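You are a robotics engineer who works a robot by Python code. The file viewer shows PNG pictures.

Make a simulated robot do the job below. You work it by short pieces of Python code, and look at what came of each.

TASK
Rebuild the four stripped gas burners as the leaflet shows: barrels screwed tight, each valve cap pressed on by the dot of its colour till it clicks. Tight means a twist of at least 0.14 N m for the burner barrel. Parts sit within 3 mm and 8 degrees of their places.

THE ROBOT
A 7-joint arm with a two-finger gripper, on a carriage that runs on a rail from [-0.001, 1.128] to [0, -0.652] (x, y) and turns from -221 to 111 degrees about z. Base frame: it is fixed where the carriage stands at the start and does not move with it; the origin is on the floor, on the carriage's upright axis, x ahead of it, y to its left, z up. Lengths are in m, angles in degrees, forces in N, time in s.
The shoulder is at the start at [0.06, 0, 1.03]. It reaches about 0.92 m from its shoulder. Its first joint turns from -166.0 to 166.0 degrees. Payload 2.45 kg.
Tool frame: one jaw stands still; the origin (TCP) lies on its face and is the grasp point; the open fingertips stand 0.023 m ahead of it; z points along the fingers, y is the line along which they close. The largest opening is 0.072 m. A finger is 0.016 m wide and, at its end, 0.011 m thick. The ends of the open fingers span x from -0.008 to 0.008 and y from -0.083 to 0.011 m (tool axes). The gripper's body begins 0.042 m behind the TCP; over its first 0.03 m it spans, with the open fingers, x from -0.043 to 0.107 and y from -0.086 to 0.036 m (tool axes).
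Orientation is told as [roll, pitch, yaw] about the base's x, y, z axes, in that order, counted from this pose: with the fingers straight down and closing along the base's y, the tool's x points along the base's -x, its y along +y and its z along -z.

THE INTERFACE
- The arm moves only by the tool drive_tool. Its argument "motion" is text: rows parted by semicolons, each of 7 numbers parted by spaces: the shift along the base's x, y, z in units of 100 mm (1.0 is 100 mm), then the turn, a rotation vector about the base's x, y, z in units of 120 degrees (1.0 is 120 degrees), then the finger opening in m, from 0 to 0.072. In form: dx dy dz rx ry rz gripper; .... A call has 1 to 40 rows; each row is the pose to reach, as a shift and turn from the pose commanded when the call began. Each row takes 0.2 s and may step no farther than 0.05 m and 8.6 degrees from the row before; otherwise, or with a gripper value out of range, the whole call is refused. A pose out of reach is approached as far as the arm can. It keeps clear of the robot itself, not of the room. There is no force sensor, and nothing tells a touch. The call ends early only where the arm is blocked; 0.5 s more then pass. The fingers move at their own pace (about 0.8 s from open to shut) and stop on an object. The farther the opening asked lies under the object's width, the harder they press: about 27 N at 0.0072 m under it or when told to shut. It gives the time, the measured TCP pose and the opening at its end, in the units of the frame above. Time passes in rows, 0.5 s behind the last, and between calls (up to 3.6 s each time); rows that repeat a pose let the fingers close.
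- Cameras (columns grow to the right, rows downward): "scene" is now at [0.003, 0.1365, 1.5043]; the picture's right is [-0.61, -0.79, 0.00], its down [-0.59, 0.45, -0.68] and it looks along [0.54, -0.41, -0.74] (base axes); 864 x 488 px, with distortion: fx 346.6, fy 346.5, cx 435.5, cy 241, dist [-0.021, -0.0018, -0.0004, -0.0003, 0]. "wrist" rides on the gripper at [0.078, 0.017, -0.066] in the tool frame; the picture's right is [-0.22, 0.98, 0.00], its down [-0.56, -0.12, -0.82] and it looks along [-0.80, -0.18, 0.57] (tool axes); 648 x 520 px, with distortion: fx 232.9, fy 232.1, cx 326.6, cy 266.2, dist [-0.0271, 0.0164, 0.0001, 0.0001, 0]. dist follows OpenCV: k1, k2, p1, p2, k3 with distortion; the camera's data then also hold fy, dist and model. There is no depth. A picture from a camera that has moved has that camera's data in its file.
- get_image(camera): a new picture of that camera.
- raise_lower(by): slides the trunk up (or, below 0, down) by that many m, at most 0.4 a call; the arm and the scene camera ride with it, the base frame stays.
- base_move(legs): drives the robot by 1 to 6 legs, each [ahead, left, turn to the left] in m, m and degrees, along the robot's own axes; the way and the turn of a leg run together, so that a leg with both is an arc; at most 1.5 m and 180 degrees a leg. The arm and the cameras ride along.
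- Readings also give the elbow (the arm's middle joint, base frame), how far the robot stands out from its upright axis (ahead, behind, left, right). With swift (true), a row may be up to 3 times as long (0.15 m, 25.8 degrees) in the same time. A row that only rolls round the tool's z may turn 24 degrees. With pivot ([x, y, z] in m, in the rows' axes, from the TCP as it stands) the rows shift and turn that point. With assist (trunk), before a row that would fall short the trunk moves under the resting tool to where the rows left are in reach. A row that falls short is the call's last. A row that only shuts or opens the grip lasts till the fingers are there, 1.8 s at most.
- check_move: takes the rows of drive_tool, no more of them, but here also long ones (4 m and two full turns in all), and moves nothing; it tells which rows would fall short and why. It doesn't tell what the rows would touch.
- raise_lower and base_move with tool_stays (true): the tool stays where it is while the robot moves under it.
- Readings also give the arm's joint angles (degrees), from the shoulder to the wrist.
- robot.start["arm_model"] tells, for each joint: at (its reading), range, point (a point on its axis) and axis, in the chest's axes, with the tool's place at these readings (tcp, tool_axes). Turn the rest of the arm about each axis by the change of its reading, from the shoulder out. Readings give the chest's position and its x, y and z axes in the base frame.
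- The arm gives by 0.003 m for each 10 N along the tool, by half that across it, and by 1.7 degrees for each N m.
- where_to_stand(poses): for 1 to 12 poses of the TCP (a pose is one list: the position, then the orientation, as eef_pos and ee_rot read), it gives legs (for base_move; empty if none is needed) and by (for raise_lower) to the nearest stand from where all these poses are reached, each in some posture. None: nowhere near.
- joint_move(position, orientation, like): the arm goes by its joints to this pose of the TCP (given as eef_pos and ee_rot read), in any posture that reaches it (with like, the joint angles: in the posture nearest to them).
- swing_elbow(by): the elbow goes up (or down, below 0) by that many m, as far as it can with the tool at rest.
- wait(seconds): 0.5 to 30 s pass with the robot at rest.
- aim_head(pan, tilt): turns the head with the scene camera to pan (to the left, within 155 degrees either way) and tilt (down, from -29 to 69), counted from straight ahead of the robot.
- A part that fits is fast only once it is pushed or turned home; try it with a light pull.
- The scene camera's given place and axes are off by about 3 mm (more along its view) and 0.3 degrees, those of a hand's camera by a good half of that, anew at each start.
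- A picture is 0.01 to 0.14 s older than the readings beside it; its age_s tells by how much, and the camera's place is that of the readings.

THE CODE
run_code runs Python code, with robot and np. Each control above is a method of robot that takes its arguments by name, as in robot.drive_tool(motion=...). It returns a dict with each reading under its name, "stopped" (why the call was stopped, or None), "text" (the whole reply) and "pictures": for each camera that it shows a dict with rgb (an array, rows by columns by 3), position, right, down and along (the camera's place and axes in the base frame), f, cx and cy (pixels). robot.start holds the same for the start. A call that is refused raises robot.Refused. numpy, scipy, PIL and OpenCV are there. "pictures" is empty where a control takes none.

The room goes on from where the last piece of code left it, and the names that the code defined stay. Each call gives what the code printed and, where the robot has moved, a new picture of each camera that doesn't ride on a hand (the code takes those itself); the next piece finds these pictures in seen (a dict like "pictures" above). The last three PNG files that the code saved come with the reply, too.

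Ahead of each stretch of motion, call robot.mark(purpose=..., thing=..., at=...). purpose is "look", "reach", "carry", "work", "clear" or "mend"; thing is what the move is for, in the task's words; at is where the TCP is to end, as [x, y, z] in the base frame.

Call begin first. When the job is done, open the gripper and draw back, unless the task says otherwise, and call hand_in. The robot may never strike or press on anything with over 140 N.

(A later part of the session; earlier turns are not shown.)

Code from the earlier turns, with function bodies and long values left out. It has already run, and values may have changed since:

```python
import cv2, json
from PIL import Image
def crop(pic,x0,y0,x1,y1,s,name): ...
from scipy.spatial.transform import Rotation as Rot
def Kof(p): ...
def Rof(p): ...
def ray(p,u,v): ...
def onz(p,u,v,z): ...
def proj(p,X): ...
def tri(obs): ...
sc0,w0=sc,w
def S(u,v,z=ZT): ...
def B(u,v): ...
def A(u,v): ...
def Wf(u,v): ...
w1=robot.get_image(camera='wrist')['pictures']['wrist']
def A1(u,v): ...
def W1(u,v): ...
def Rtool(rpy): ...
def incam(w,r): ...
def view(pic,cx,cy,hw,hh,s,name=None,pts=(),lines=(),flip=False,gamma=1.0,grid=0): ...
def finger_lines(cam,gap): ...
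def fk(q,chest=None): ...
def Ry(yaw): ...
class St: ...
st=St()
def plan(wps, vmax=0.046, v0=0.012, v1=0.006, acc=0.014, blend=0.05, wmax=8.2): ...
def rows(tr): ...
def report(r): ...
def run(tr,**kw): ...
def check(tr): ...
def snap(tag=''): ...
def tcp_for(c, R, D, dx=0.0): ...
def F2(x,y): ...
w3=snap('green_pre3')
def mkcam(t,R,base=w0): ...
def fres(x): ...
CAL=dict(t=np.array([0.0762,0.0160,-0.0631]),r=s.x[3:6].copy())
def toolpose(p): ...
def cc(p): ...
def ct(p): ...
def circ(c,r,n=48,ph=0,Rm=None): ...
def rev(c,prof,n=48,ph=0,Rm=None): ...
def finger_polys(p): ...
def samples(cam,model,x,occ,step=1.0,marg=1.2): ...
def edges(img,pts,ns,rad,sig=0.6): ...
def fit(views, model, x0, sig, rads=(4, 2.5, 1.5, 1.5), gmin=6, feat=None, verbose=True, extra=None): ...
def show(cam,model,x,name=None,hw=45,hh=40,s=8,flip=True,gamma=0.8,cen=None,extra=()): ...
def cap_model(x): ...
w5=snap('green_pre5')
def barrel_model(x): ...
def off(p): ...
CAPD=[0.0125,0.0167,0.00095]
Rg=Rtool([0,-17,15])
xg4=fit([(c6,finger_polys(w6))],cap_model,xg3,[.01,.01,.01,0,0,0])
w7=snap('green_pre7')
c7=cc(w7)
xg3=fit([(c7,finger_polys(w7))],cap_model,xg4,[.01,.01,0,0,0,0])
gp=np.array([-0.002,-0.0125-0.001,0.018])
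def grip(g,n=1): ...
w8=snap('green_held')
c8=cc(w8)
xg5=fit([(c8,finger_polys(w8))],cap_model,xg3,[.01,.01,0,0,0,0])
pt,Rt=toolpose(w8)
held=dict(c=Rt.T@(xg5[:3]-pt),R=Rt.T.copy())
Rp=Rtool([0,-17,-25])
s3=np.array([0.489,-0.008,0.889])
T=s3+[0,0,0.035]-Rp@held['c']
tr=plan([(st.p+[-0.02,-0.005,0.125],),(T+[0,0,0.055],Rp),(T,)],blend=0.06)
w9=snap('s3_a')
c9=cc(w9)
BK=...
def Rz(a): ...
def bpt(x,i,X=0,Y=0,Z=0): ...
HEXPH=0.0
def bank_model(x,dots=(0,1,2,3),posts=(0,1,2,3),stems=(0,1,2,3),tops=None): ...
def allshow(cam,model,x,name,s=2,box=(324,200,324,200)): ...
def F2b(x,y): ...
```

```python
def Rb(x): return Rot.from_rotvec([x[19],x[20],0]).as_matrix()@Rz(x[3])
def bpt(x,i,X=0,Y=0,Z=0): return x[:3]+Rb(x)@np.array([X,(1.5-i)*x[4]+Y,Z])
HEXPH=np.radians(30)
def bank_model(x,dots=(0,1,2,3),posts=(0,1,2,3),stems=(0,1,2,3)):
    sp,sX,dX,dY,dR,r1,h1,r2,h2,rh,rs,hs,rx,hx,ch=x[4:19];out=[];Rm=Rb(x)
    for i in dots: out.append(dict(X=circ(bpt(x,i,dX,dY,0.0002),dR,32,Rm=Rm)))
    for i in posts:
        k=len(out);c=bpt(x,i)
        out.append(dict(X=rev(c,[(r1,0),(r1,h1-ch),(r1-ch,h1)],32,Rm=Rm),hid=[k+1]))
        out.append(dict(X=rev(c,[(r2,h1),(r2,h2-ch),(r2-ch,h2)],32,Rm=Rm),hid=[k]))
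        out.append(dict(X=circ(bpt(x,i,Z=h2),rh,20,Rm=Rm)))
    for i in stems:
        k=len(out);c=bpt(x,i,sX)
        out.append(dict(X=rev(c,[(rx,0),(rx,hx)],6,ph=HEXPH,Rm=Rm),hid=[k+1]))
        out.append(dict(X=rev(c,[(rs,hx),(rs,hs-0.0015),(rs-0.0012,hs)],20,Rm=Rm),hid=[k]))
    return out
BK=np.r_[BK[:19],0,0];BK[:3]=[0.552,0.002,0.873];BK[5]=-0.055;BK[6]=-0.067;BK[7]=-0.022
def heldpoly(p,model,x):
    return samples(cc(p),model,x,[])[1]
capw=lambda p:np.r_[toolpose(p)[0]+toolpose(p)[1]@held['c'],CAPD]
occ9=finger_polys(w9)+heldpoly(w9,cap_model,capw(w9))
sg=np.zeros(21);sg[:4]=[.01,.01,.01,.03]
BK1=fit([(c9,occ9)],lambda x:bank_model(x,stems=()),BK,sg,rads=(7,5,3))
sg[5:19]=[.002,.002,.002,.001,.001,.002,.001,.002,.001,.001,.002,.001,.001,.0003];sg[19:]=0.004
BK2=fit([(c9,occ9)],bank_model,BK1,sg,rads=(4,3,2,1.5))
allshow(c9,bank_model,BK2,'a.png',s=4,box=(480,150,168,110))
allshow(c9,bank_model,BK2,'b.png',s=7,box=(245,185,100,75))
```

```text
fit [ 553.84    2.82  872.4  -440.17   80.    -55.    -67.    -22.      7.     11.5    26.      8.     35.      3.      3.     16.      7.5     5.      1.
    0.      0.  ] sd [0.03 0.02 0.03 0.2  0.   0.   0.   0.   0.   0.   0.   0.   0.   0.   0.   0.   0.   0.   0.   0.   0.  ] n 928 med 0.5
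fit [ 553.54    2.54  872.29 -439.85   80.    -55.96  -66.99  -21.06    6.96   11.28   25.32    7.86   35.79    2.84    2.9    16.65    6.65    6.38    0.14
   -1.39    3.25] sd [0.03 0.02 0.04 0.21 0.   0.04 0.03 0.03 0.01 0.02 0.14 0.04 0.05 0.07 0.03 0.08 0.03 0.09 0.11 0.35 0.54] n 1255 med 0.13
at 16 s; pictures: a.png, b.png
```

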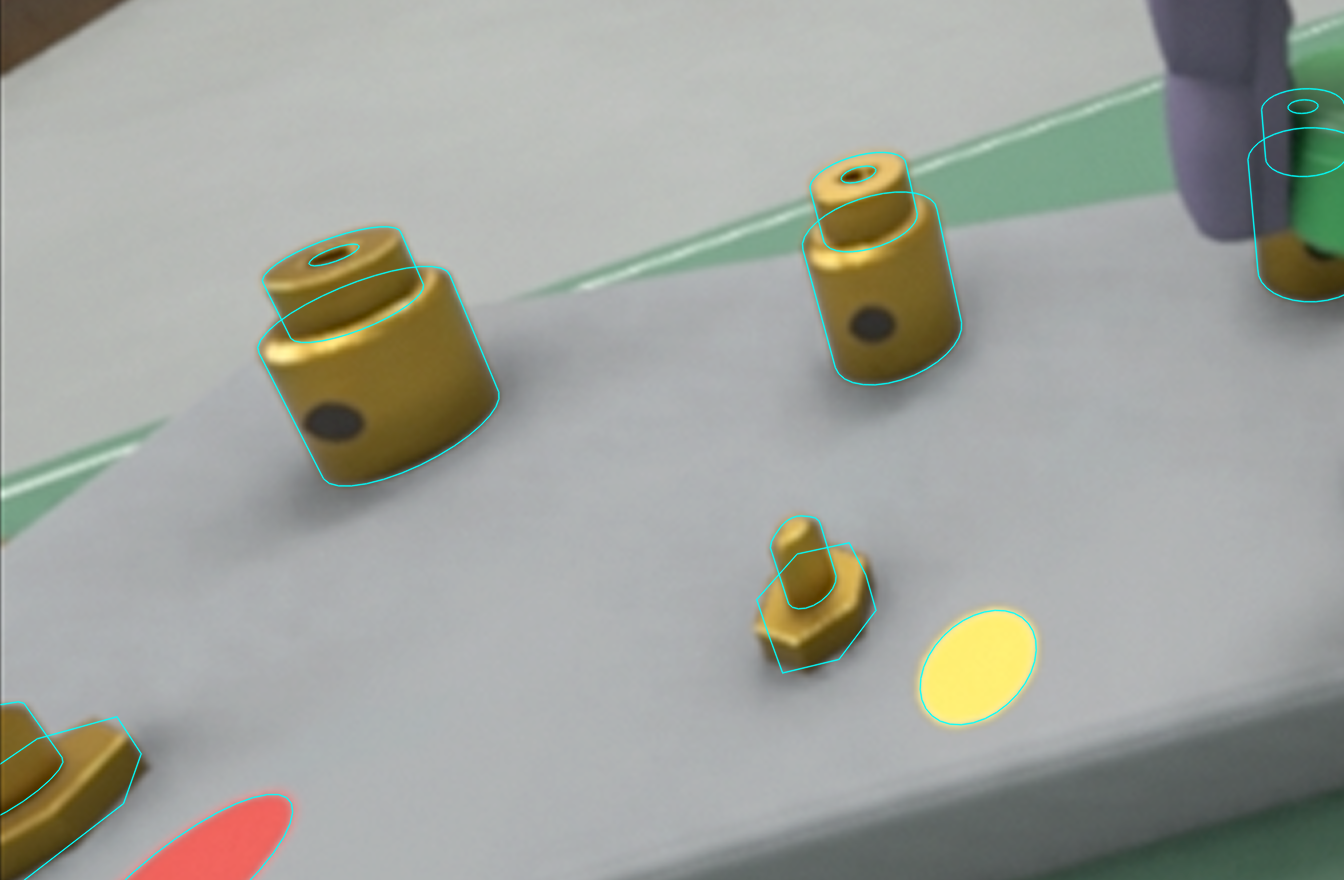

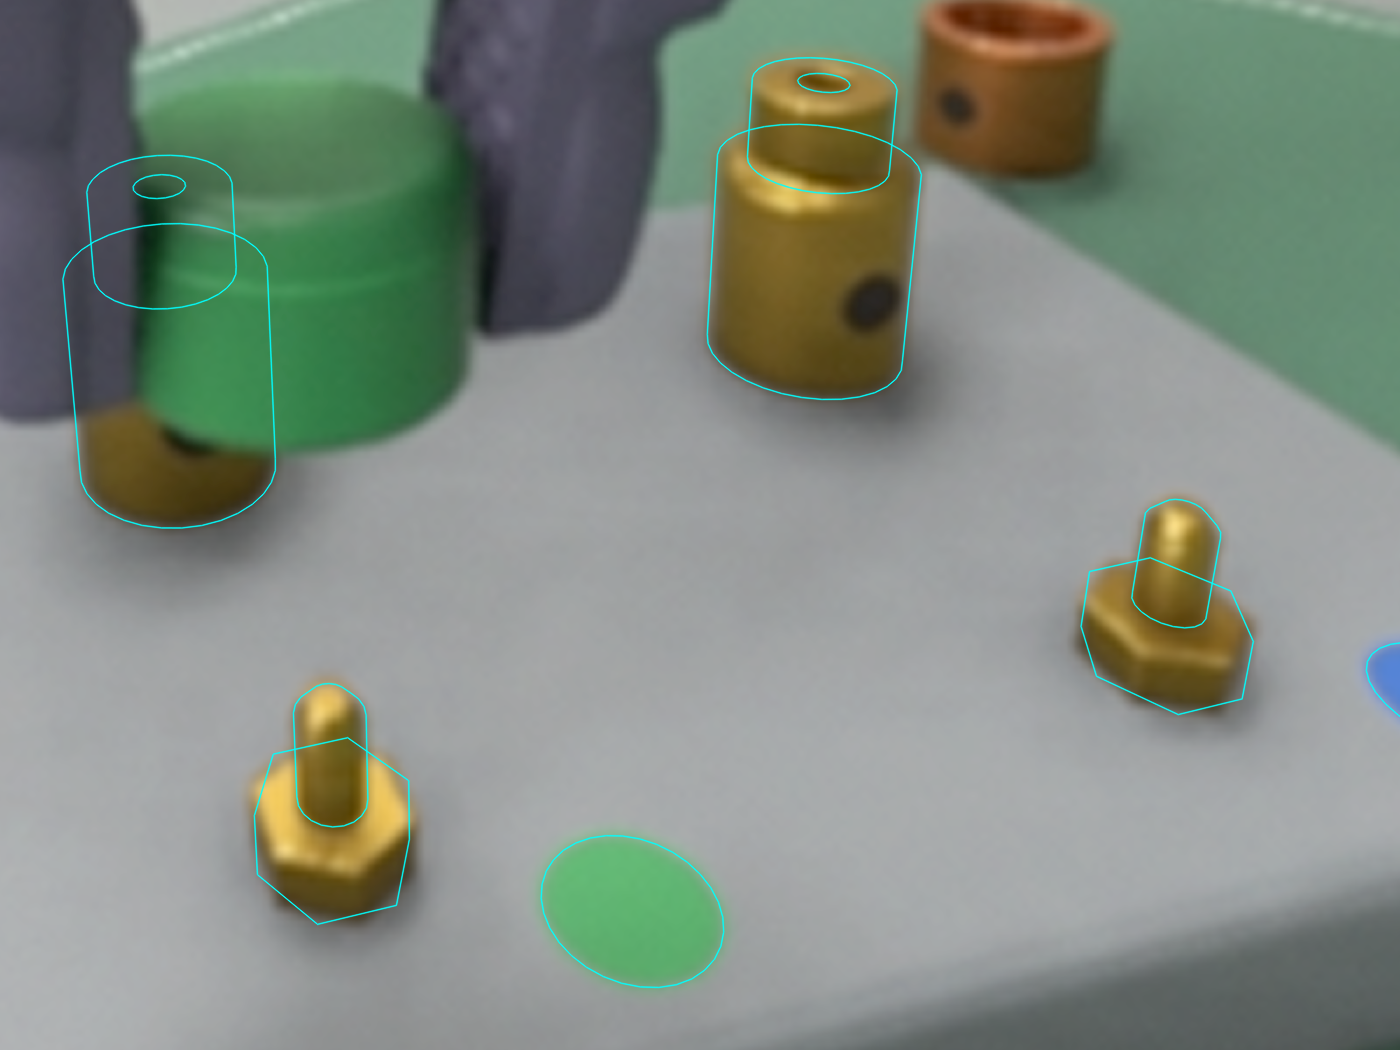

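```python
HEXPH=0.0
BK2=fit([(c9,occ9)],bank_model,BK2,sg,rads=(3,2,1.5))
def held_model(pieces,Rh):
    # x[:3] in tool frame, x[3:5] small tilts (about the part's own x,y), the rest shape
    def m(x):
        Rm=Rh@Rot.from_rotvec([x[3],x[4],0]).as_matrix();out=pieces(np.r_[0,0,0,x[5:]])
        for q in out:q['X']=q['X']@Rm.T+x[:3]
        return out
    return m
hm=held_model(cap_model,held['R'])
t9=ct(w9)
xh=fit([(t9,finger_polys(w9))],hm,np.r_[held['c'],0,0,CAPD],[.003,.003,.003,0,0,0,0,0],gmin=4)
t8=ct(w8)
xh8=fit([(t8,finger_polys(w8))],hm,np.r_[held['c'],0,0,CAPD],[.003,.003,.003,0,0,0,0,0],gmin=4)
xhb=fit([(t9,finger_polys(w9)),(t8,finger_polys(w8))],hm,np.r_[held['c'],0,0,CAPD],[.003,.003,.003,0.02,0.02,0,0.001,0],gmin=4)
show(t9,hm,xh,'a.png',hw=50,hh=40,s=12,extra=[(l,(255,0,255)) for l in finger_lines(t9,w9['gap'])])
for q in ((325.7,201.4),(275.8,211)):
    o,d=ray(t9,*q);print(o+d*(0.023-o[2])/d[2])
```

```text
fit [ 553.54    2.56  872.25 -440.12   80.    -55.92  -66.98  -21.06    6.96   11.23   25.21    7.78   35.74    2.81    2.89   16.64    6.94    5.89   -0.09
   -1.46    3.76] sd [0.03 0.02 0.04 0.19 0.   0.03 0.03 0.02 0.01 0.03 0.1  0.05 0.04 0.07 0.02 0.08 0.02 0.06 0.05 0.35 0.59] n 1300 med 0.12
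fit [  0.26 -13.41  28.86   0.     0.    12.5   16.7    0.95] sd [0.17 0.11 0.22 0.   0.   0.   0.   0.  ] n 86 med 0.13
fit [  0.98 -12.94  27.7    0.     0.    12.5   16.7    0.95] sd [0.14 0.11 0.18 0.   0.   0.   0.   0.  ] n 86 med 0.12
fit [  1.04 -13.07  27.81  -2.08   5.89  12.5   16.68   0.95] sd [ 0.72  0.38  1.11  8.74 14.35  0.    0.45  0.  ] n 172 med 0.13
[0.0074 0.0004 0.023 ]
[ 0.007  -0.0244  0.023 ]
at 16 s; pictures: a.png
```

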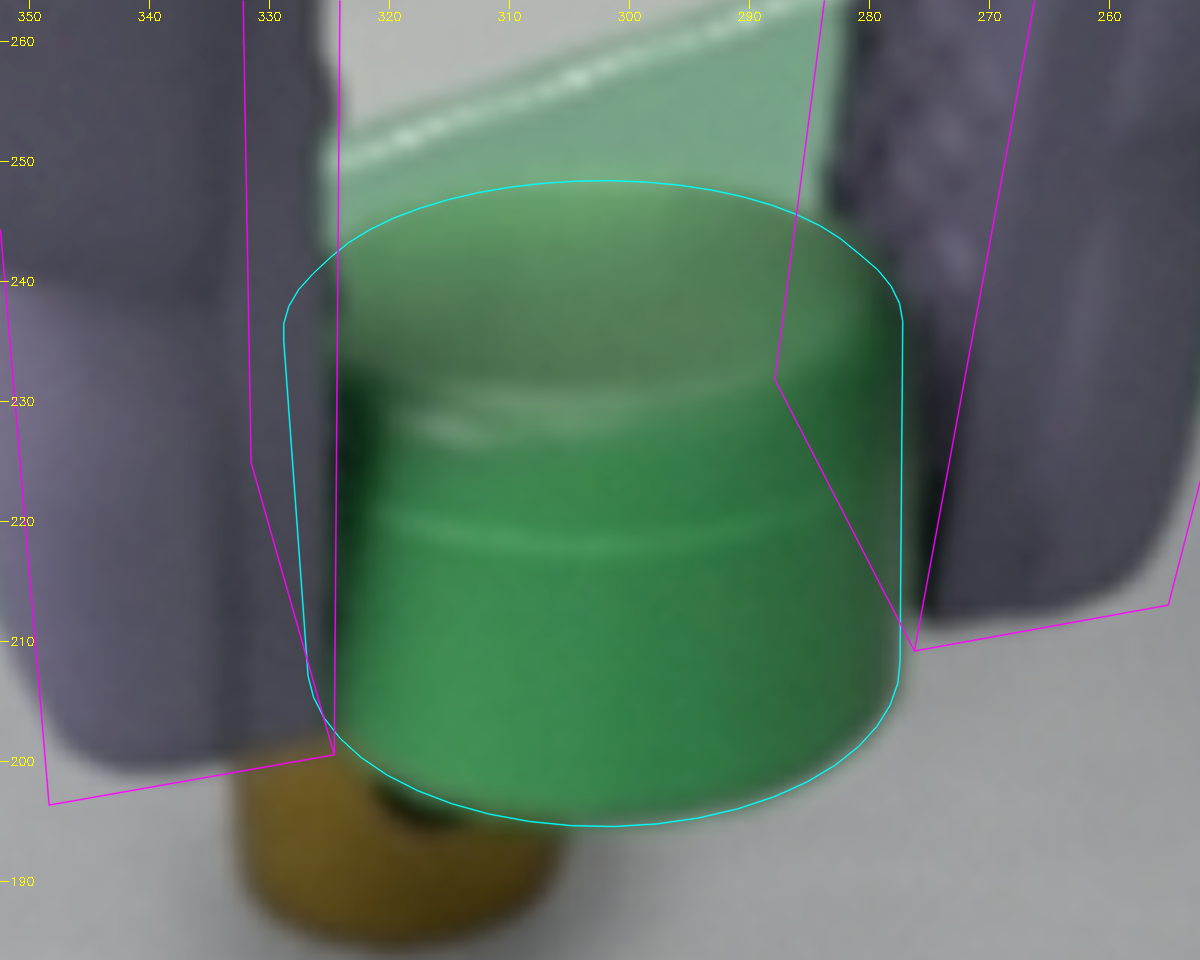

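```python
for nm,p in (('w3',w3),('w5',w5),('w7',w7),('w8',w8)):
    c=cc(p);x=fit([(c,finger_polys(p))],cap_model,[0.478,-0.677,0.854,0.0125,0.0167,0.00095],[.01,.01,0,.002,.002,0],rads=(7,4,2,1.5),verbose=False)
    o=c['position'];s=''
    for z in (0.852,0.854,0.856,0.858):
        k=(z-o[2])/(0.854-o[2]);s+=' | z%.0f %s r%.2f h%.2f'%(z*1000,np.round((o+(x[:3]-o)*k)[:2]*1000,1),x[3]*k*1000,x[4]*k*1000)
    print(nm,round(fit.med,2),fit.n,s)
view(w9,90,275,90,50,7,'a.png',flip=True,grid=10)
view(w8,324,260,324,260,2,'b.png',flip=True)
```

```text
w3 0.06 196  | z852 [ 477.8 -677.3] r12.57 h16.81 | z854 [ 476.  -678.5] r12.40 h16.58 | z856 [ 474.3 -679.6] r12.23 h16.35 | z858 [ 472.5 -680.8] r12.06 h16.12
w5 0.09 149  | z852 [ 479.8 -675.5] r12.73 h17.17 | z854 [ 478.  -677.2] r12.51 h16.88 | z856 [ 476.2 -678.8] r12.29 h16.59 | z858 [ 474.4 -680.5] r12.08 h16.30
w7 0.0 177  | z852 [ 482.1 -675.2] r12.80 h17.12 | z854 [ 479.8 -677.2] r12.51 h16.74 | z856 [ 477.5 -679.2] r12.22 h16.35 | z858 [ 475.1 -681.1] r11.93 h15.96
w8 0.06 182  | z852 [ 483.  -674.6] r12.91 h17.36 | z854 [ 479.9 -677.1] r12.53 h16.85 | z856 [ 476.8 -679.7] r12.15 h16.34 | z858 [ 473.7 -682.2] r11.77 h15.82
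at 16 s; pictures: a.png, b.png
```

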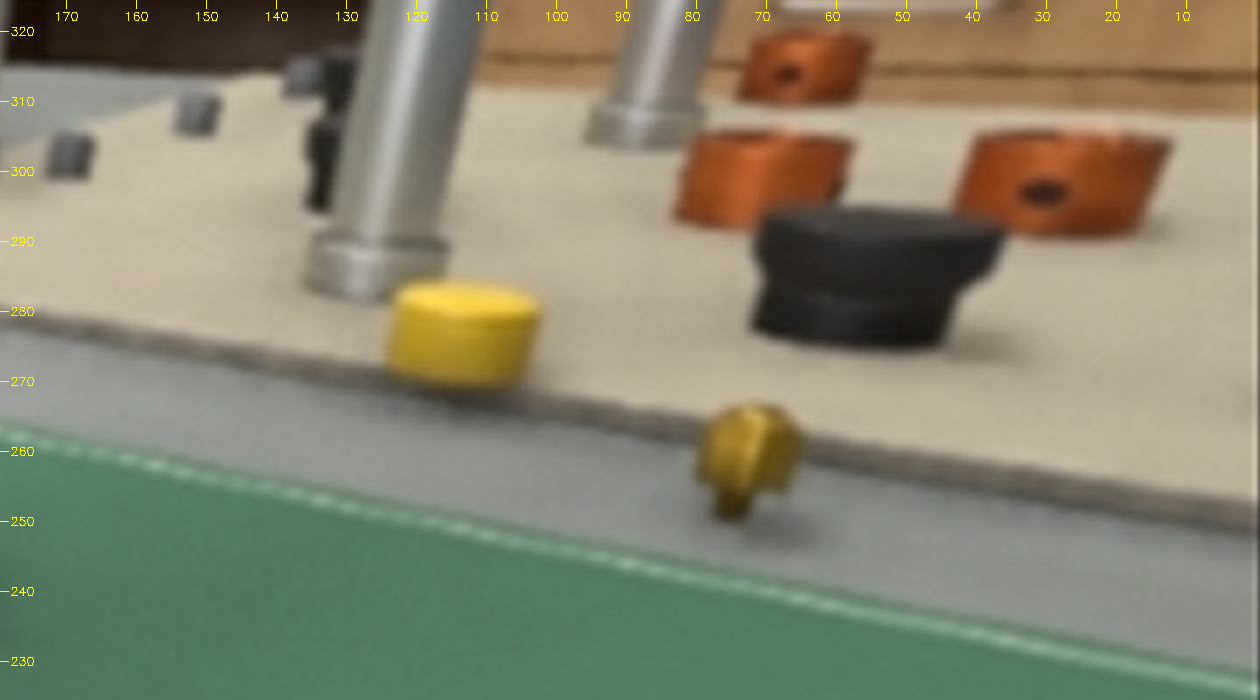

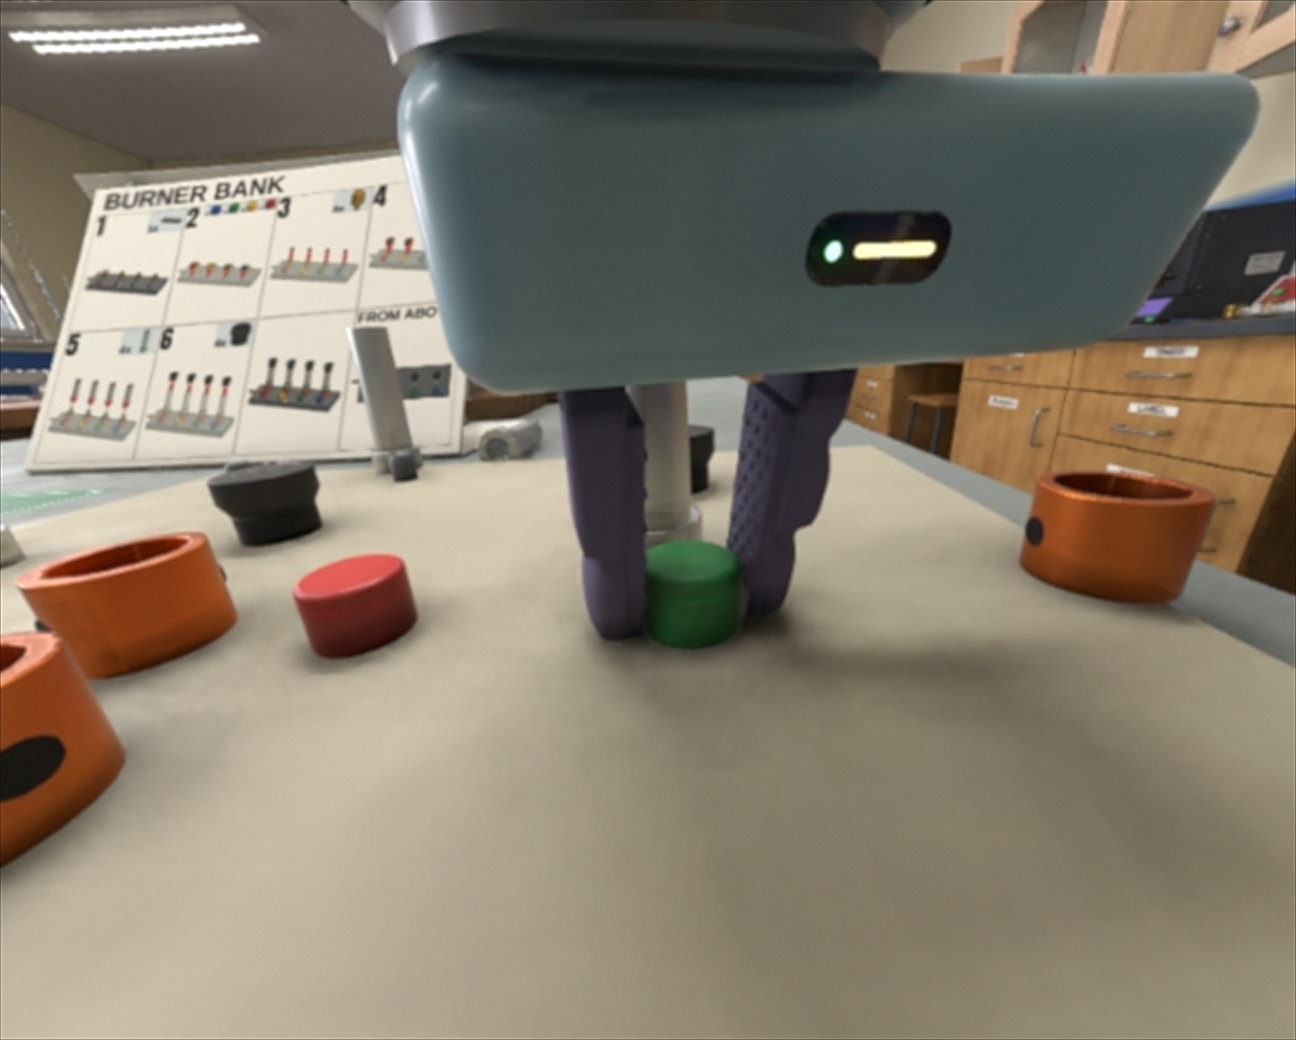

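```python
for p,rr in ((w0,robot.start),(w1,None)): p['gap']=0.0724
sift=cv2.SIFT_create(contrastThreshold=0.015)
def feats(p):
    if 'kp' in p: return
    g=cv2.cvtColor(np.ascontiguousarray(p['rgb']),cv2.COLOR_RGB2GRAY);m=np.full(g.shape,255,np.uint8)
    for o in finger_polys(p): cv2.fillPoly(m,[o.astype(np.int32)],0)
    cv2.fillPoly(m,[np.array([[270,190],[330,190],[330,260],[270,260]])],0)
    m=cv2.erode(m,np.ones((9,9)))
    k,d=sift.detectAndCompute(g,m);p['kp']=np.array([q.pt for q in k])-0.25;p['des']=d
def rays(c,U):
    x=cv2.undistortPointsIter(U[:,None,:].astype(float),Kof(c),np.array(c['dist'],float),None,None,(3,50,1e-9))[:,0]
    d=np.c_[x,np.ones(len(x))];return d/np.linalg.norm(d,axis=1)[:,None]
def epi(ca,cb,da,db):
    A=da@Rof(ca);Bv=db@Rof(cb);t=cb['position']-ca['position'];t=t/np.linalg.norm(t)
    na=np.cross(t,A);nb=np.cross(t,Bv)
    return (na*Bv).sum(1)/np.sqrt((na**2).sum(1)+(nb**2).sum(1))*233
def match(a,b):
    feats(a);feats(b);ms=cv2.BFMatcher().knnMatch(a['des'],b['des'],k=2)
    ij=np.array([(m.queryIdx,m.trainIdx) for m,n in ms if m.distance<0.75*n.distance]).reshape(-1,2)
    if len(ij)==0:return None
    da,db=rays(a,a['kp'][ij[:,0]]),rays(b,b['kp'][ij[:,1]]);e=epi(cc(a),cc(b),da,db);ok=np.abs(e)<3
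    return da[ok],db[ok],e[ok]
VW=[w0,w1,w3,w5,w7,w8,w9];MS={}
for i in range(len(VW)):
    for j in range(i+1,len(VW)):
        m=match(VW[i],VW[j])
        if m and len(m[2])>10: MS[i,j]=m;print(i,j,len(m[2]),np.round(np.median(m[2]),2),np.round(np.median(np.abs(m[2])),2))
```

```text
0 1 138 -0.62 0.63
1 2 35 0.24 0.3
1 3 51 0.48 0.5
1 4 48 0.48 0.53
1 5 44 0.56 0.56
1 6 30 -0.5 0.64
3 4 72 0.67 0.68
3 5 46 0.77 0.77
3 6 30 -0.3 0.31
4 5 331 0.12 0.13
5 6 12 -0.22 0.51
at 16 s; pictures: none, as the robot has not moved
```

```python
sc9=robot.get_image(camera='scene')['pictures']['scene']
def posed(cam,d):  # camera shifted by d[:3] and turned by d[3:6] (world axes)
    return mkcam(np.array(cam['position'])+d[:3],Rof(cam)@Rot.from_rotvec(d[3:6]).as_matrix().T,cam)
sgp=np.zeros(21);sgp[:4]=[.005,.005,.005,.01]
md=lambda x:bank_model(x,dots=(1,2,3),posts=(),stems=(1,2,3))
BKs=fit([(sc9,[])],md,BK2,sgp,rads=(3,2,1.5),gmin=10)
ptl,Rtl=toolpose(w9)
sh=BKs[:3]-BK2[:3]
def capw_model(x,k):
    c=CAL['t']+(x[:3]-CAL['t'])*k
    return cap_model(np.r_[ptl+Rtl@c+sh,x[5:]*k])
L=[]
for k,col in ((1.0,(255,0,0)),(0.96,(255,255,0))):
    _,pl=samples(sc9,lambda x:capw_model(x,k),xhb,[]);L.append((np.vstack([pl[0],pl[0][:1]]),col))
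a=show(sc9,md,BKs,hw=55,hh=30,s=12,flip=False,cen=(222,345),extra=L)
b=view(sc9,222,345,55,30,12,gamma=0.8)
Image.fromarray(np.vstack([a,b])).save('a.png')
```

```text
fit [ 555.26    7.31  875.31 -438.48   80.    -55.92  -66.98  -21.06    6.96   11.23   25.21    7.78   35.74    2.81    2.89   16.64    6.94    5.89   -0.09
   -1.46    3.76] sd [0.84 0.35 1.1  1.69 0.   0.   0.   0.   0.   0.   0.   0.   0.   0.   0.   0.   0.   0.   0.   0.   0.  ] n 115 med 0.17
at 16 s; pictures: a.png
```

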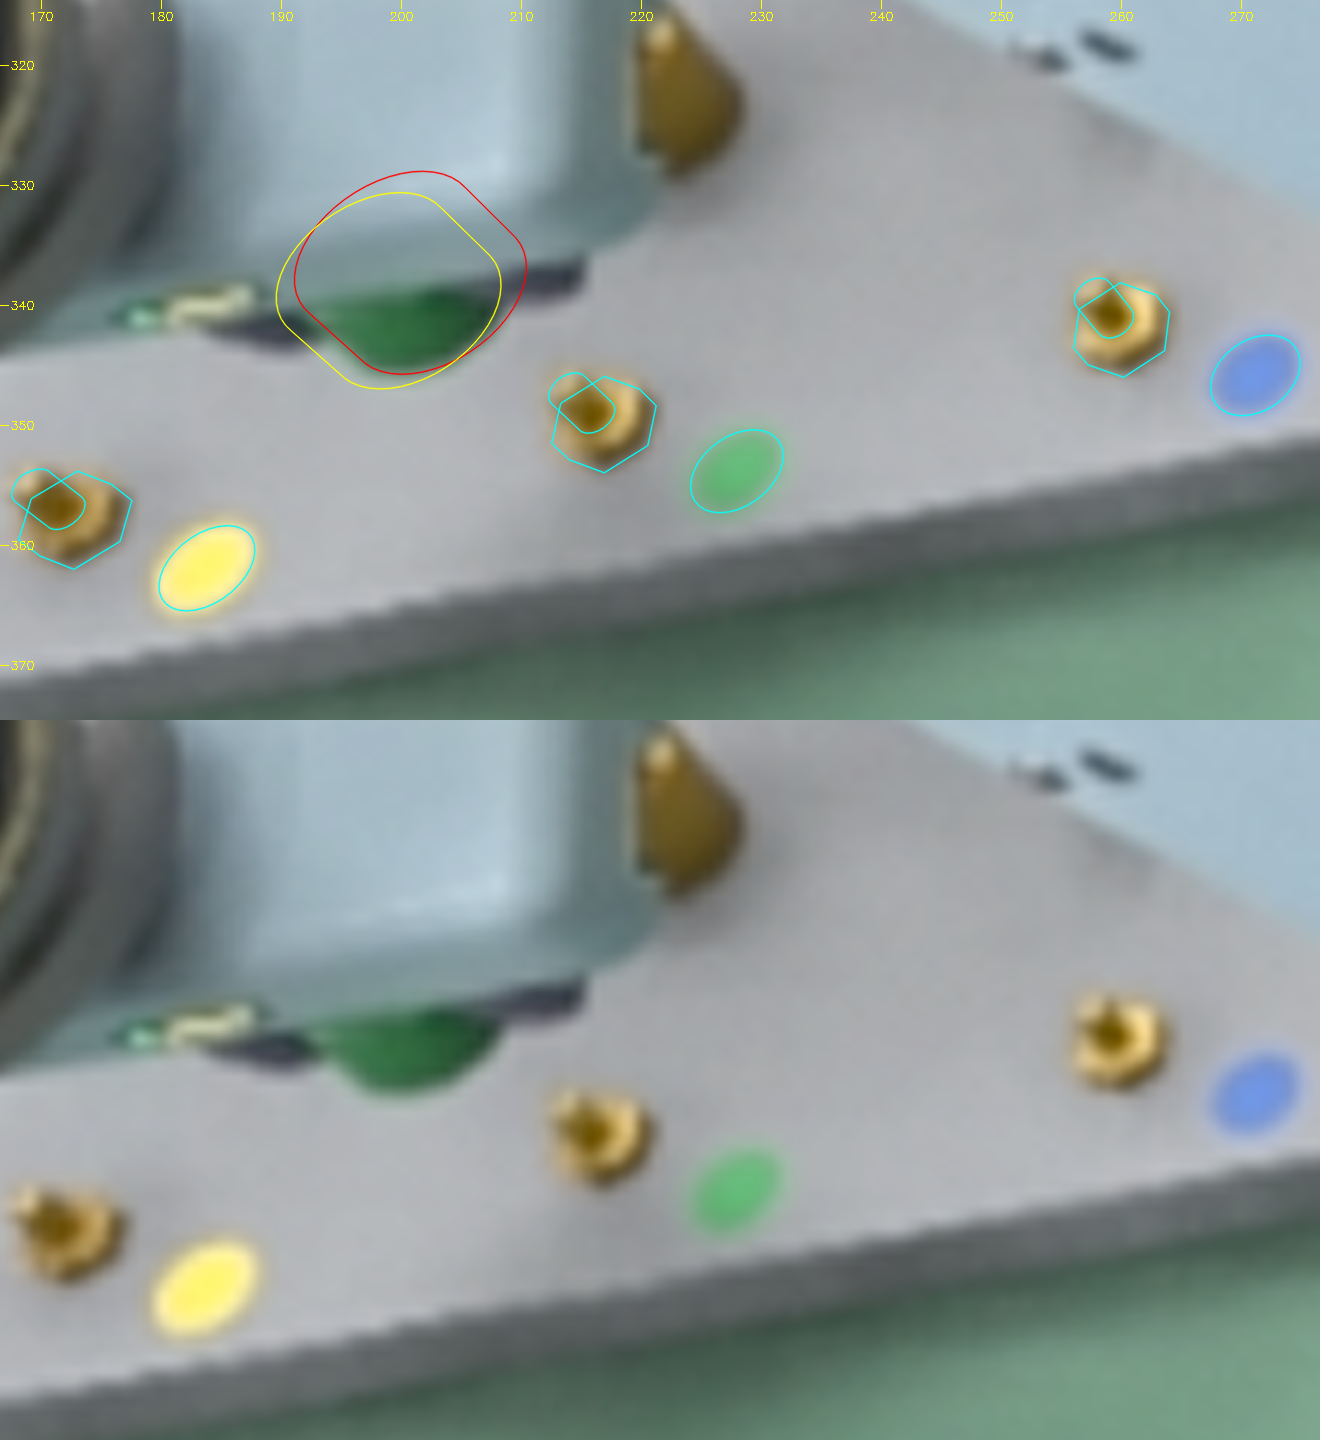

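```python
k=0.99
held['c']=CAL['t']+(xhb[:3]-CAL['t'])*k;CAPD=list(xhb[5:]*k);print(held['c'],CAPD)
BKS=BK2.copy()   # bank shape
def bankfit(p,occ,md=bank_model,x0=None,rads=(5,3,2,1.5),verbose=False):
    sg=np.zeros(21);sg[:4]=[.004,.004,.004,.015];sg[19:]=0.004
    x0=(BKS if x0 is None else x0).copy();x0[19:]=0
    x=fit([(cc(p),occ)],md,x0,sg,rads=rads,verbose=verbose)
    print('bank',np.round(x[:3]*1000,2),'yaw %.2f'%np.degrees(x[3]),'tilt',np.round(np.degrees(x[19:]),2),'n',fit.n,'med %.2f'%fit.med)
    return x
def heldw(p): pt,Rt=toolpose(p);return pt+Rt@held['c']
def stem(x,i,Z=0): return bpt(x,i,x[5],0,Z)
d=stem(BK2,2,BK2[15]+0.003)-heldw(w9);print(d)
r=run(plan([(st.p+d,)],v0=0.008,v1=0.004,acc=0.005))
w10=snap('s3_b');print(off(w10))
occ=finger_polys(w10)+heldpoly(w10,cap_model,capw(w10))
B10=bankfit(w10,occ)
print('cap bottom - stem top',(heldw(w10)-stem(B10,2,B10[15]))*1000)
show(cc(w10),bank_model,B10,'a.png',hw=100,hh=70,s=6,cen=(290,205),extra=[(np.vstack([occ[-1],occ[-1][:1]]),(255,0,0))])
```

```text
[ 0.0018 -0.0128  0.0269] [np.float64(0.012375), np.float64(0.01651019980135701), np.float64(0.0009405)]
[ 0.0011 -0.0035 -0.0316]
t 16.8 stop None cmd [0.4889 0.0036 0.9194] err mm [-0.1 -0.7 -1.1] deg [ 0.04  0.09 -0.1 ] gap 0.0237 q [-40.6, 37.2, -0.4, 106.0, -38.5, 38.1, 79.3] chest [0.0004, -0.2994, 1.0303]
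[ 0.0002 -0.0003 -0.0003]
bank [555.96   2.95 871.56] yaw -25.22 tilt [-0.1   0.28] n 1144 med 0.13
cap bottom - stem top [ 0.7282 -1.5242  4.3392]
at 17 s; pictures: scene, a.png
```

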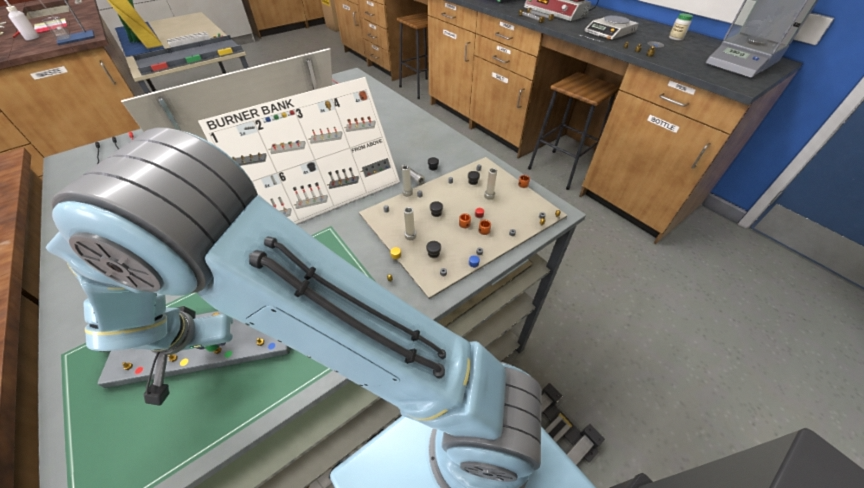

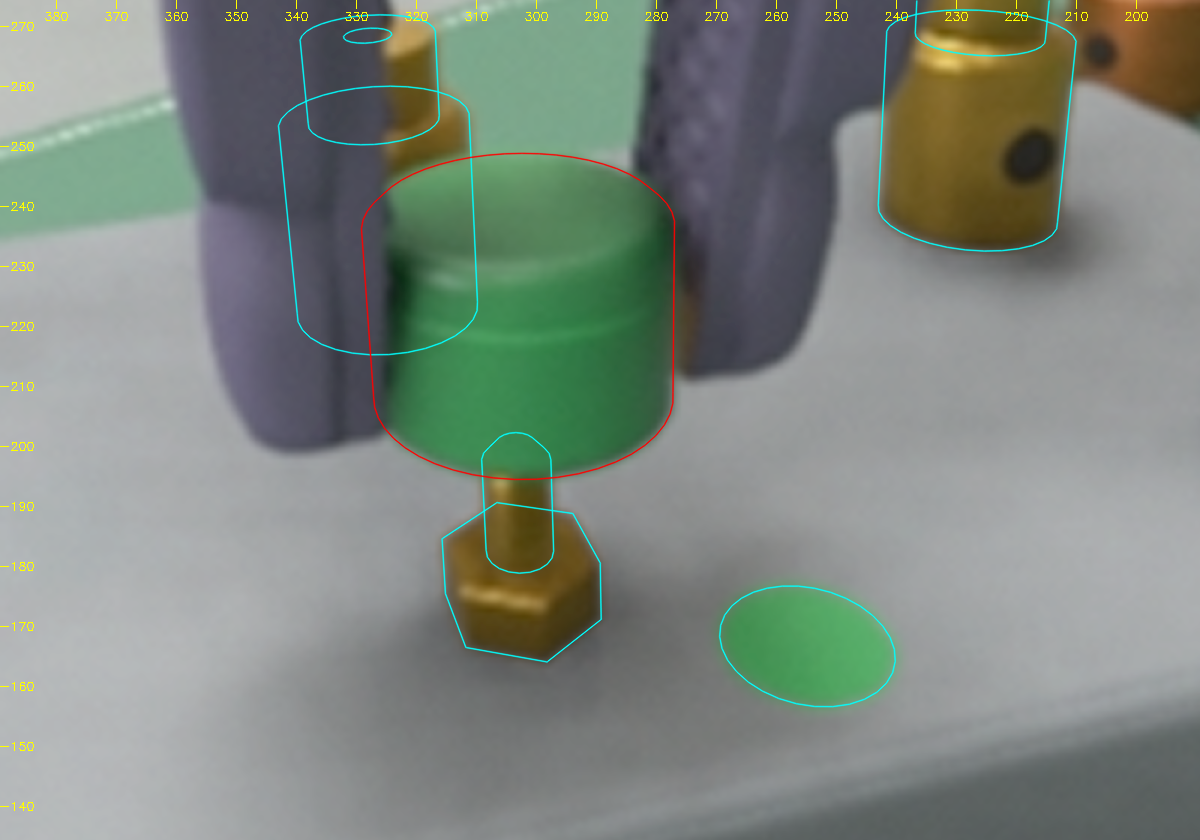

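```python
w11=snap('s3_c');print(off(w11))
occ=finger_polys(w11)+heldpoly(w11,cap_model,capw(w11))
B11=bankfit(w11,occ)
e11=heldw(w11)-stem(B11,2,B11[15]);print('cap bottom - stem top',e11*1000)
sc11=robot.get_image(camera='scene')['pictures']['scene']
pt11,Rt11=toolpose(w11)
ims=[]
for scx,dd in ((sc9,-d),(sc11,0*d)):
    def mk(x):
        k=x[0];c=CAL['t']+(xhb[:3]-CAL['t'])*k
        out=cap_model(np.r_[pt11+Rt11@c+dd-stem(B11,2)+stem(BKs,2),xhb[5:]*k]);return out
    L=[]
    for k,col in ((1.0,(255,0,0)),(0.96,(255,255,0))):
        _,pl=samples(scx,mk,[k],[]);L.append((np.vstack([pl[0],pl[0][:1]]),col))
    ims.append(np.hstack([view(scx,207,343,24,16,14,gamma=0.8,lines=L),view(scx,207,343,24,16,14,gamma=0.8)]))
Image.fromarray(np.vstack(ims)).save('a.png')
```

```text
[ 0.0002 -0.0003 -0.0003]
bank [555.96   2.95 871.56] yaw -25.22 tilt [-0.1   0.28] n 1141 med 0.13
cap bottom - stem top [ 0.7325 -1.532   4.3394]
at 17 s; pictures: a.png
```

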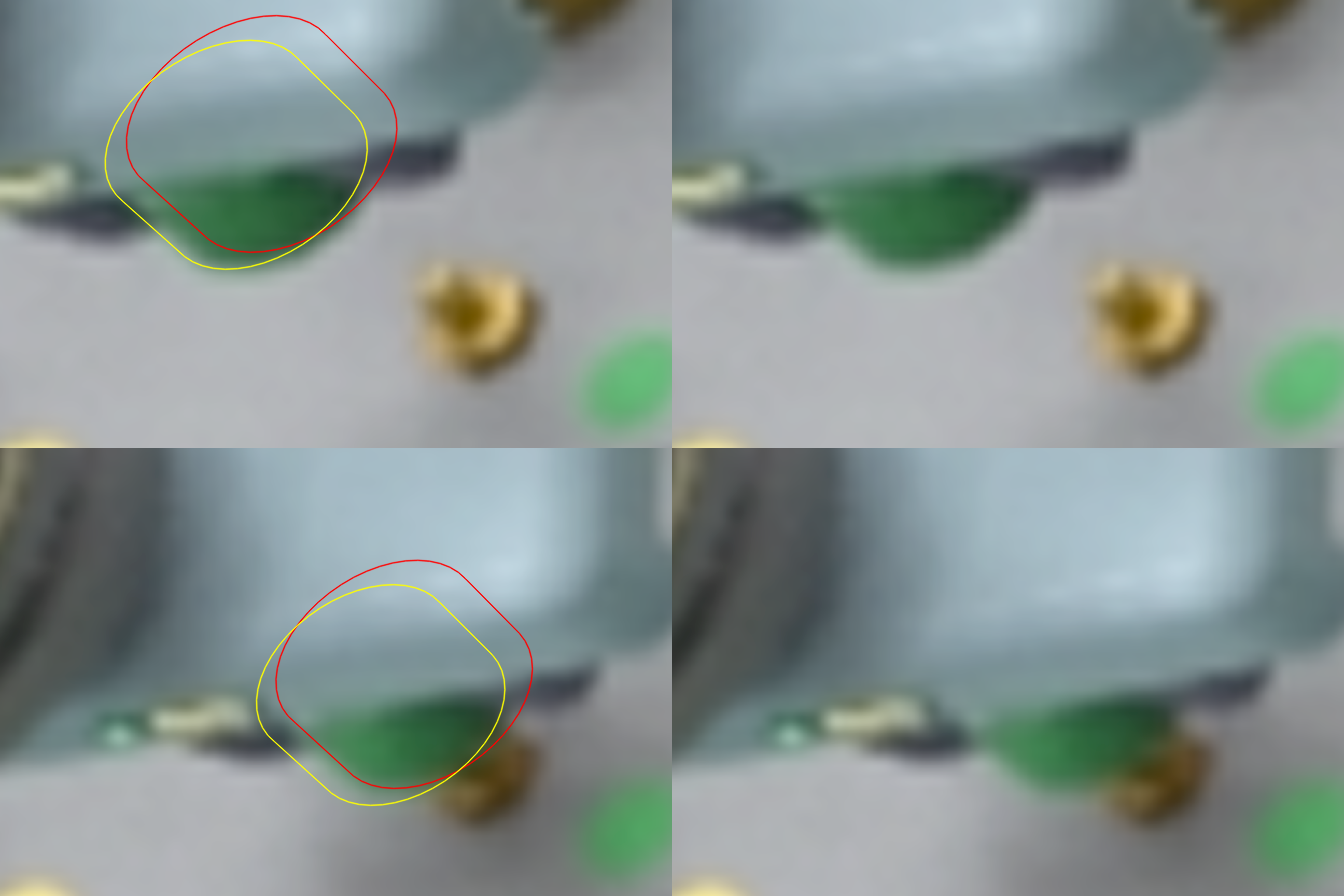

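```python
d=-e11+[0,0,0.001]
r=run([(st.p+d*[1,1,0.5],st.R,st.g),(st.p+d,st.R,st.g)])
w12=snap('s3_d');print(off(w12))
occ=finger_polys(w12)+heldpoly(w12,cap_model,capw(w12))
B12=bankfit(w12,occ)
e12=heldw(w12)-stem(B12,2,B12[15]);print('cap bottom - stem top',e12*1000)
```

```text
t 17.4 stop None cmd [0.4881 0.0051 0.9161] err mm [0.8 0.6 0.4] deg [0.22 0.01 0.06] gap 0.0237 q [-40.8, 37.6, -0.5, 105.9, -38.5, 37.8, 79.7] chest [0.0004, -0.2994, 1.0303]
[-0.0004  0.0005 -0.0013]
bank [554.61   3.31 870.67] yaw -25.14 tilt [-0.1   0.16] n 1143 med 0.13
cap bottom - stem top [0.8234 0.5131 1.026 ]
at 17 s; pictures: scene
```

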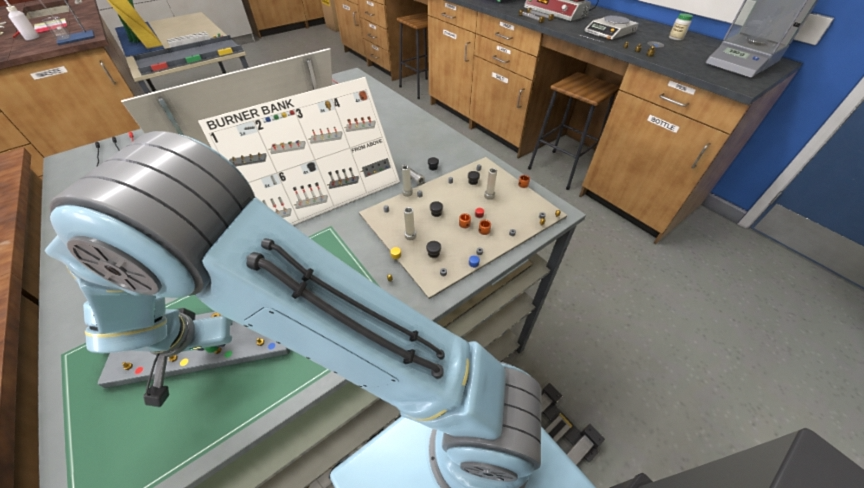

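```python
def capcheck(i,tag=''):
    p=snap(tag);occ=finger_polys(p)+heldpoly(p,cap_model,capw(p))
    Bx=bankfit(p,occ);e=heldw(p)-stem(Bx,i,Bx[15]);print('cap bottom - stem top',np.round(e*1000,2));return p,Bx,e
w13,B13,e13=capcheck(2)
robot.mark(purpose='work',thing='green valve cap (press on)',at=(st.p-[0,0,0.011]).round(3).tolist())
d=-e13*[1,1,0]
r=run([(st.p+d+[0,0,-0.0005],st.R,st.g),(st.p+d+[0,0,-0.003],st.R,st.g),(st.p+d+[0,0,-0.006],st.R,st.g)])
w14,B14,e14=capcheck(2)
show(cc(w14),bank_model,B14,'a.png',hw=100,hh=70,s=6,cen=(290,205),extra=[(np.vstack([occ[-1],occ[-1][:1]]),(255,0,0))])
```

```text
bank [554.61   3.31 870.67] yaw -25.14 tilt [-0.11  0.16] n 1143 med 0.13
cap bottom - stem top [0.83 0.5  1.02]
t 18.3 stop None cmd [0.4873 0.0046 0.9101] err mm [ 0.6 -0.3 -0.6] deg [ 0.04  0.09 -0.1 ] gap 0.0237 q [-41.0, 38.2, -0.9, 106.2, -38.5, 36.8, 80.4] chest [0.0005, -0.2994, 1.0303]
bank [555.47   1.51 871.08] yaw -25.14 tilt [-0.07  0.19] n 1096 med 0.13
cap bottom - stem top [ 0.41 -0.46 -4.79]
at 18 s; pictures: scene, a.png
```

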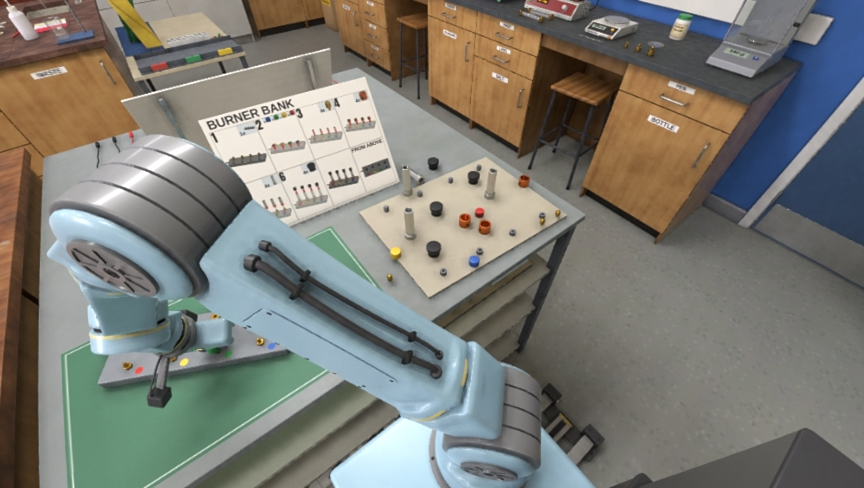

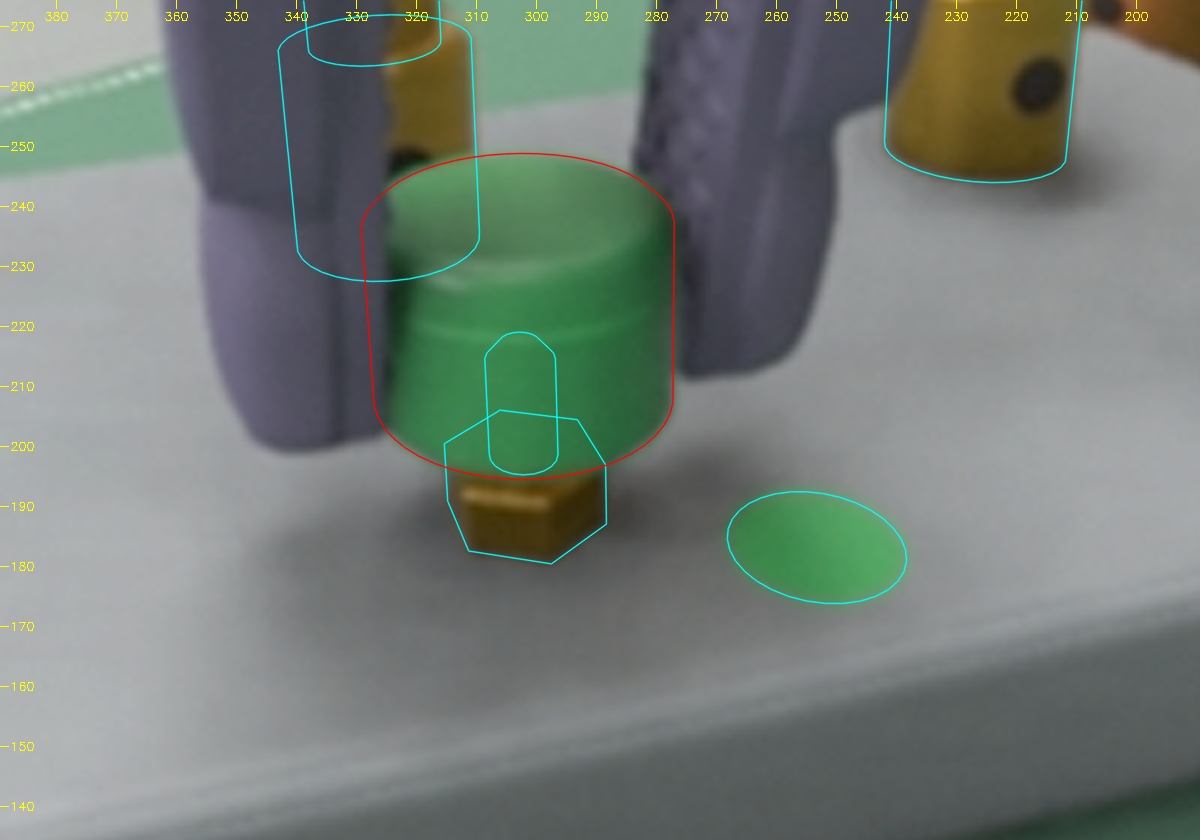

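```python
p_in=st.p.copy()
r=run([(p_in+[0,0,-z],st.R,st.g) for z in (0.003,0.006,0.009,0.012)])
w15,B15,e15=capcheck(2)
x15=fit([(ct(w15),finger_polys(w15))],hm,np.r_[held['c'],0,0,CAPD],[.003,.0003,.003,0,0,0,0,0],gmin=4)
show(cc(w15),bank_model,B15,'a.png',hw=100,hh=70,s=6,cen=(290,215),extra=[(np.vstack([occ[-1],occ[-1][:1]]),(255,0,0))])
```

```text
t 19.3 stop None cmd [0.4873 0.0046 0.8981] err mm [ 1.3 -1.2  6.1] deg [-0.21 -0.23  0.07] gap 0.0237 q [-41.6, 38.9, -1.5, 106.2, -38.8, 36.1, 81.3] chest [0.0004, -0.2998, 1.0302]
bank [556.08   2.43 871.33] yaw -25.23 tilt [-0.18  0.21] n 1066 med 0.13
cap bottom - stem top [  0.46  -0.47 -10.55]
fit [  1.77 -12.97  27.     0.     0.    12.38  16.51   0.94] sd [0.16 0.13 0.19 0.   0.   0.   0.   0.  ] n 86 med 0.15
at 19 s; pictures: scene, a.png
```

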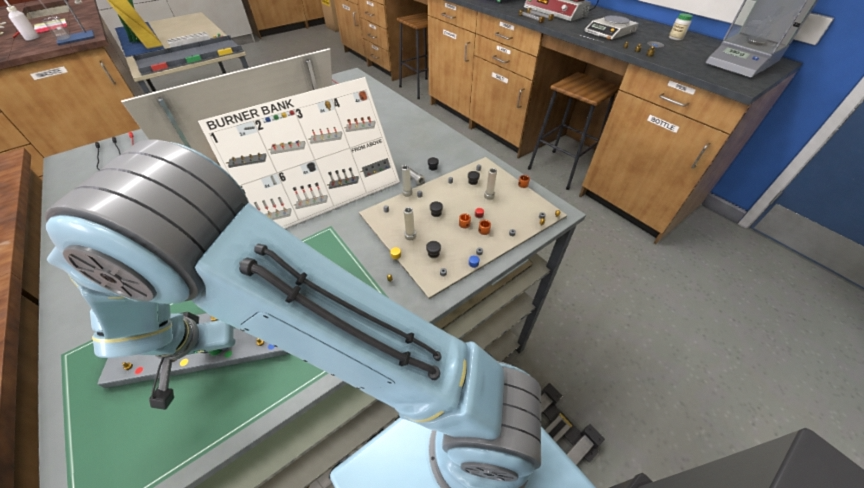

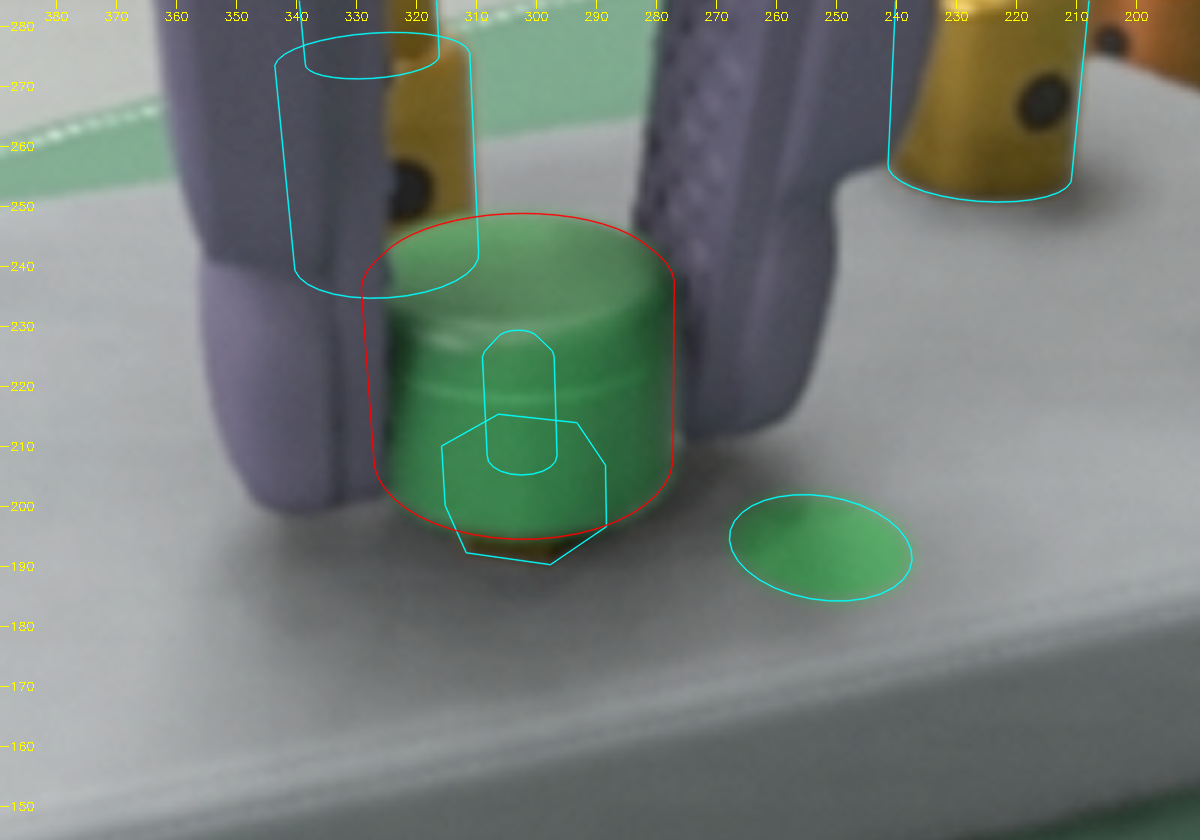

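```python
robot.mark(purpose='work',thing='green valve cap (light pull)',at=(st.p+[0,0,0.0087]).round(3).tolist())
p_=st.p.copy()
r=run([(p_+[0,0,z],st.R,st.g) for z in (0.005,0.0087)])
w16,B16,e16=capcheck(2)
x16=fit([(ct(w16),finger_polys(w16))],hm,np.r_[held['c'],0,0,CAPD],[.003,.0003,.003,0,0,0,0,0],gmin=4)
show(cc(w16),bank_model,B16,'a.png',hw=100,hh=70,s=6,cen=(290,215),extra=[(np.vstack([occ[-1],occ[-1][:1]]),(255,0,0))])
```

```text
t 19.9 stop None cmd [0.4873 0.0046 0.9068] err mm [ 1.4 -1.1 -2.6] deg [-0.17  0.08 -0.06] gap 0.0237 q [-41.4, 38.7, -1.3, 106.2, -38.6, 36.3, 80.9] chest [0.0002, -0.2995, 1.0285]
bank [555.74   2.61 871.22] yaw -25.31 tilt [0.02 0.42] n 1060 med 0.13
cap bottom - stem top [  0.4   -0.4  -10.64]
fit [  1.74 -12.99  26.95   0.     0.    12.38  16.51   0.94] sd [0.16 0.13 0.18 0.   0.   0.   0.   0.  ] n 86 med 0.13
at 20 s; pictures: scene, a.png
```

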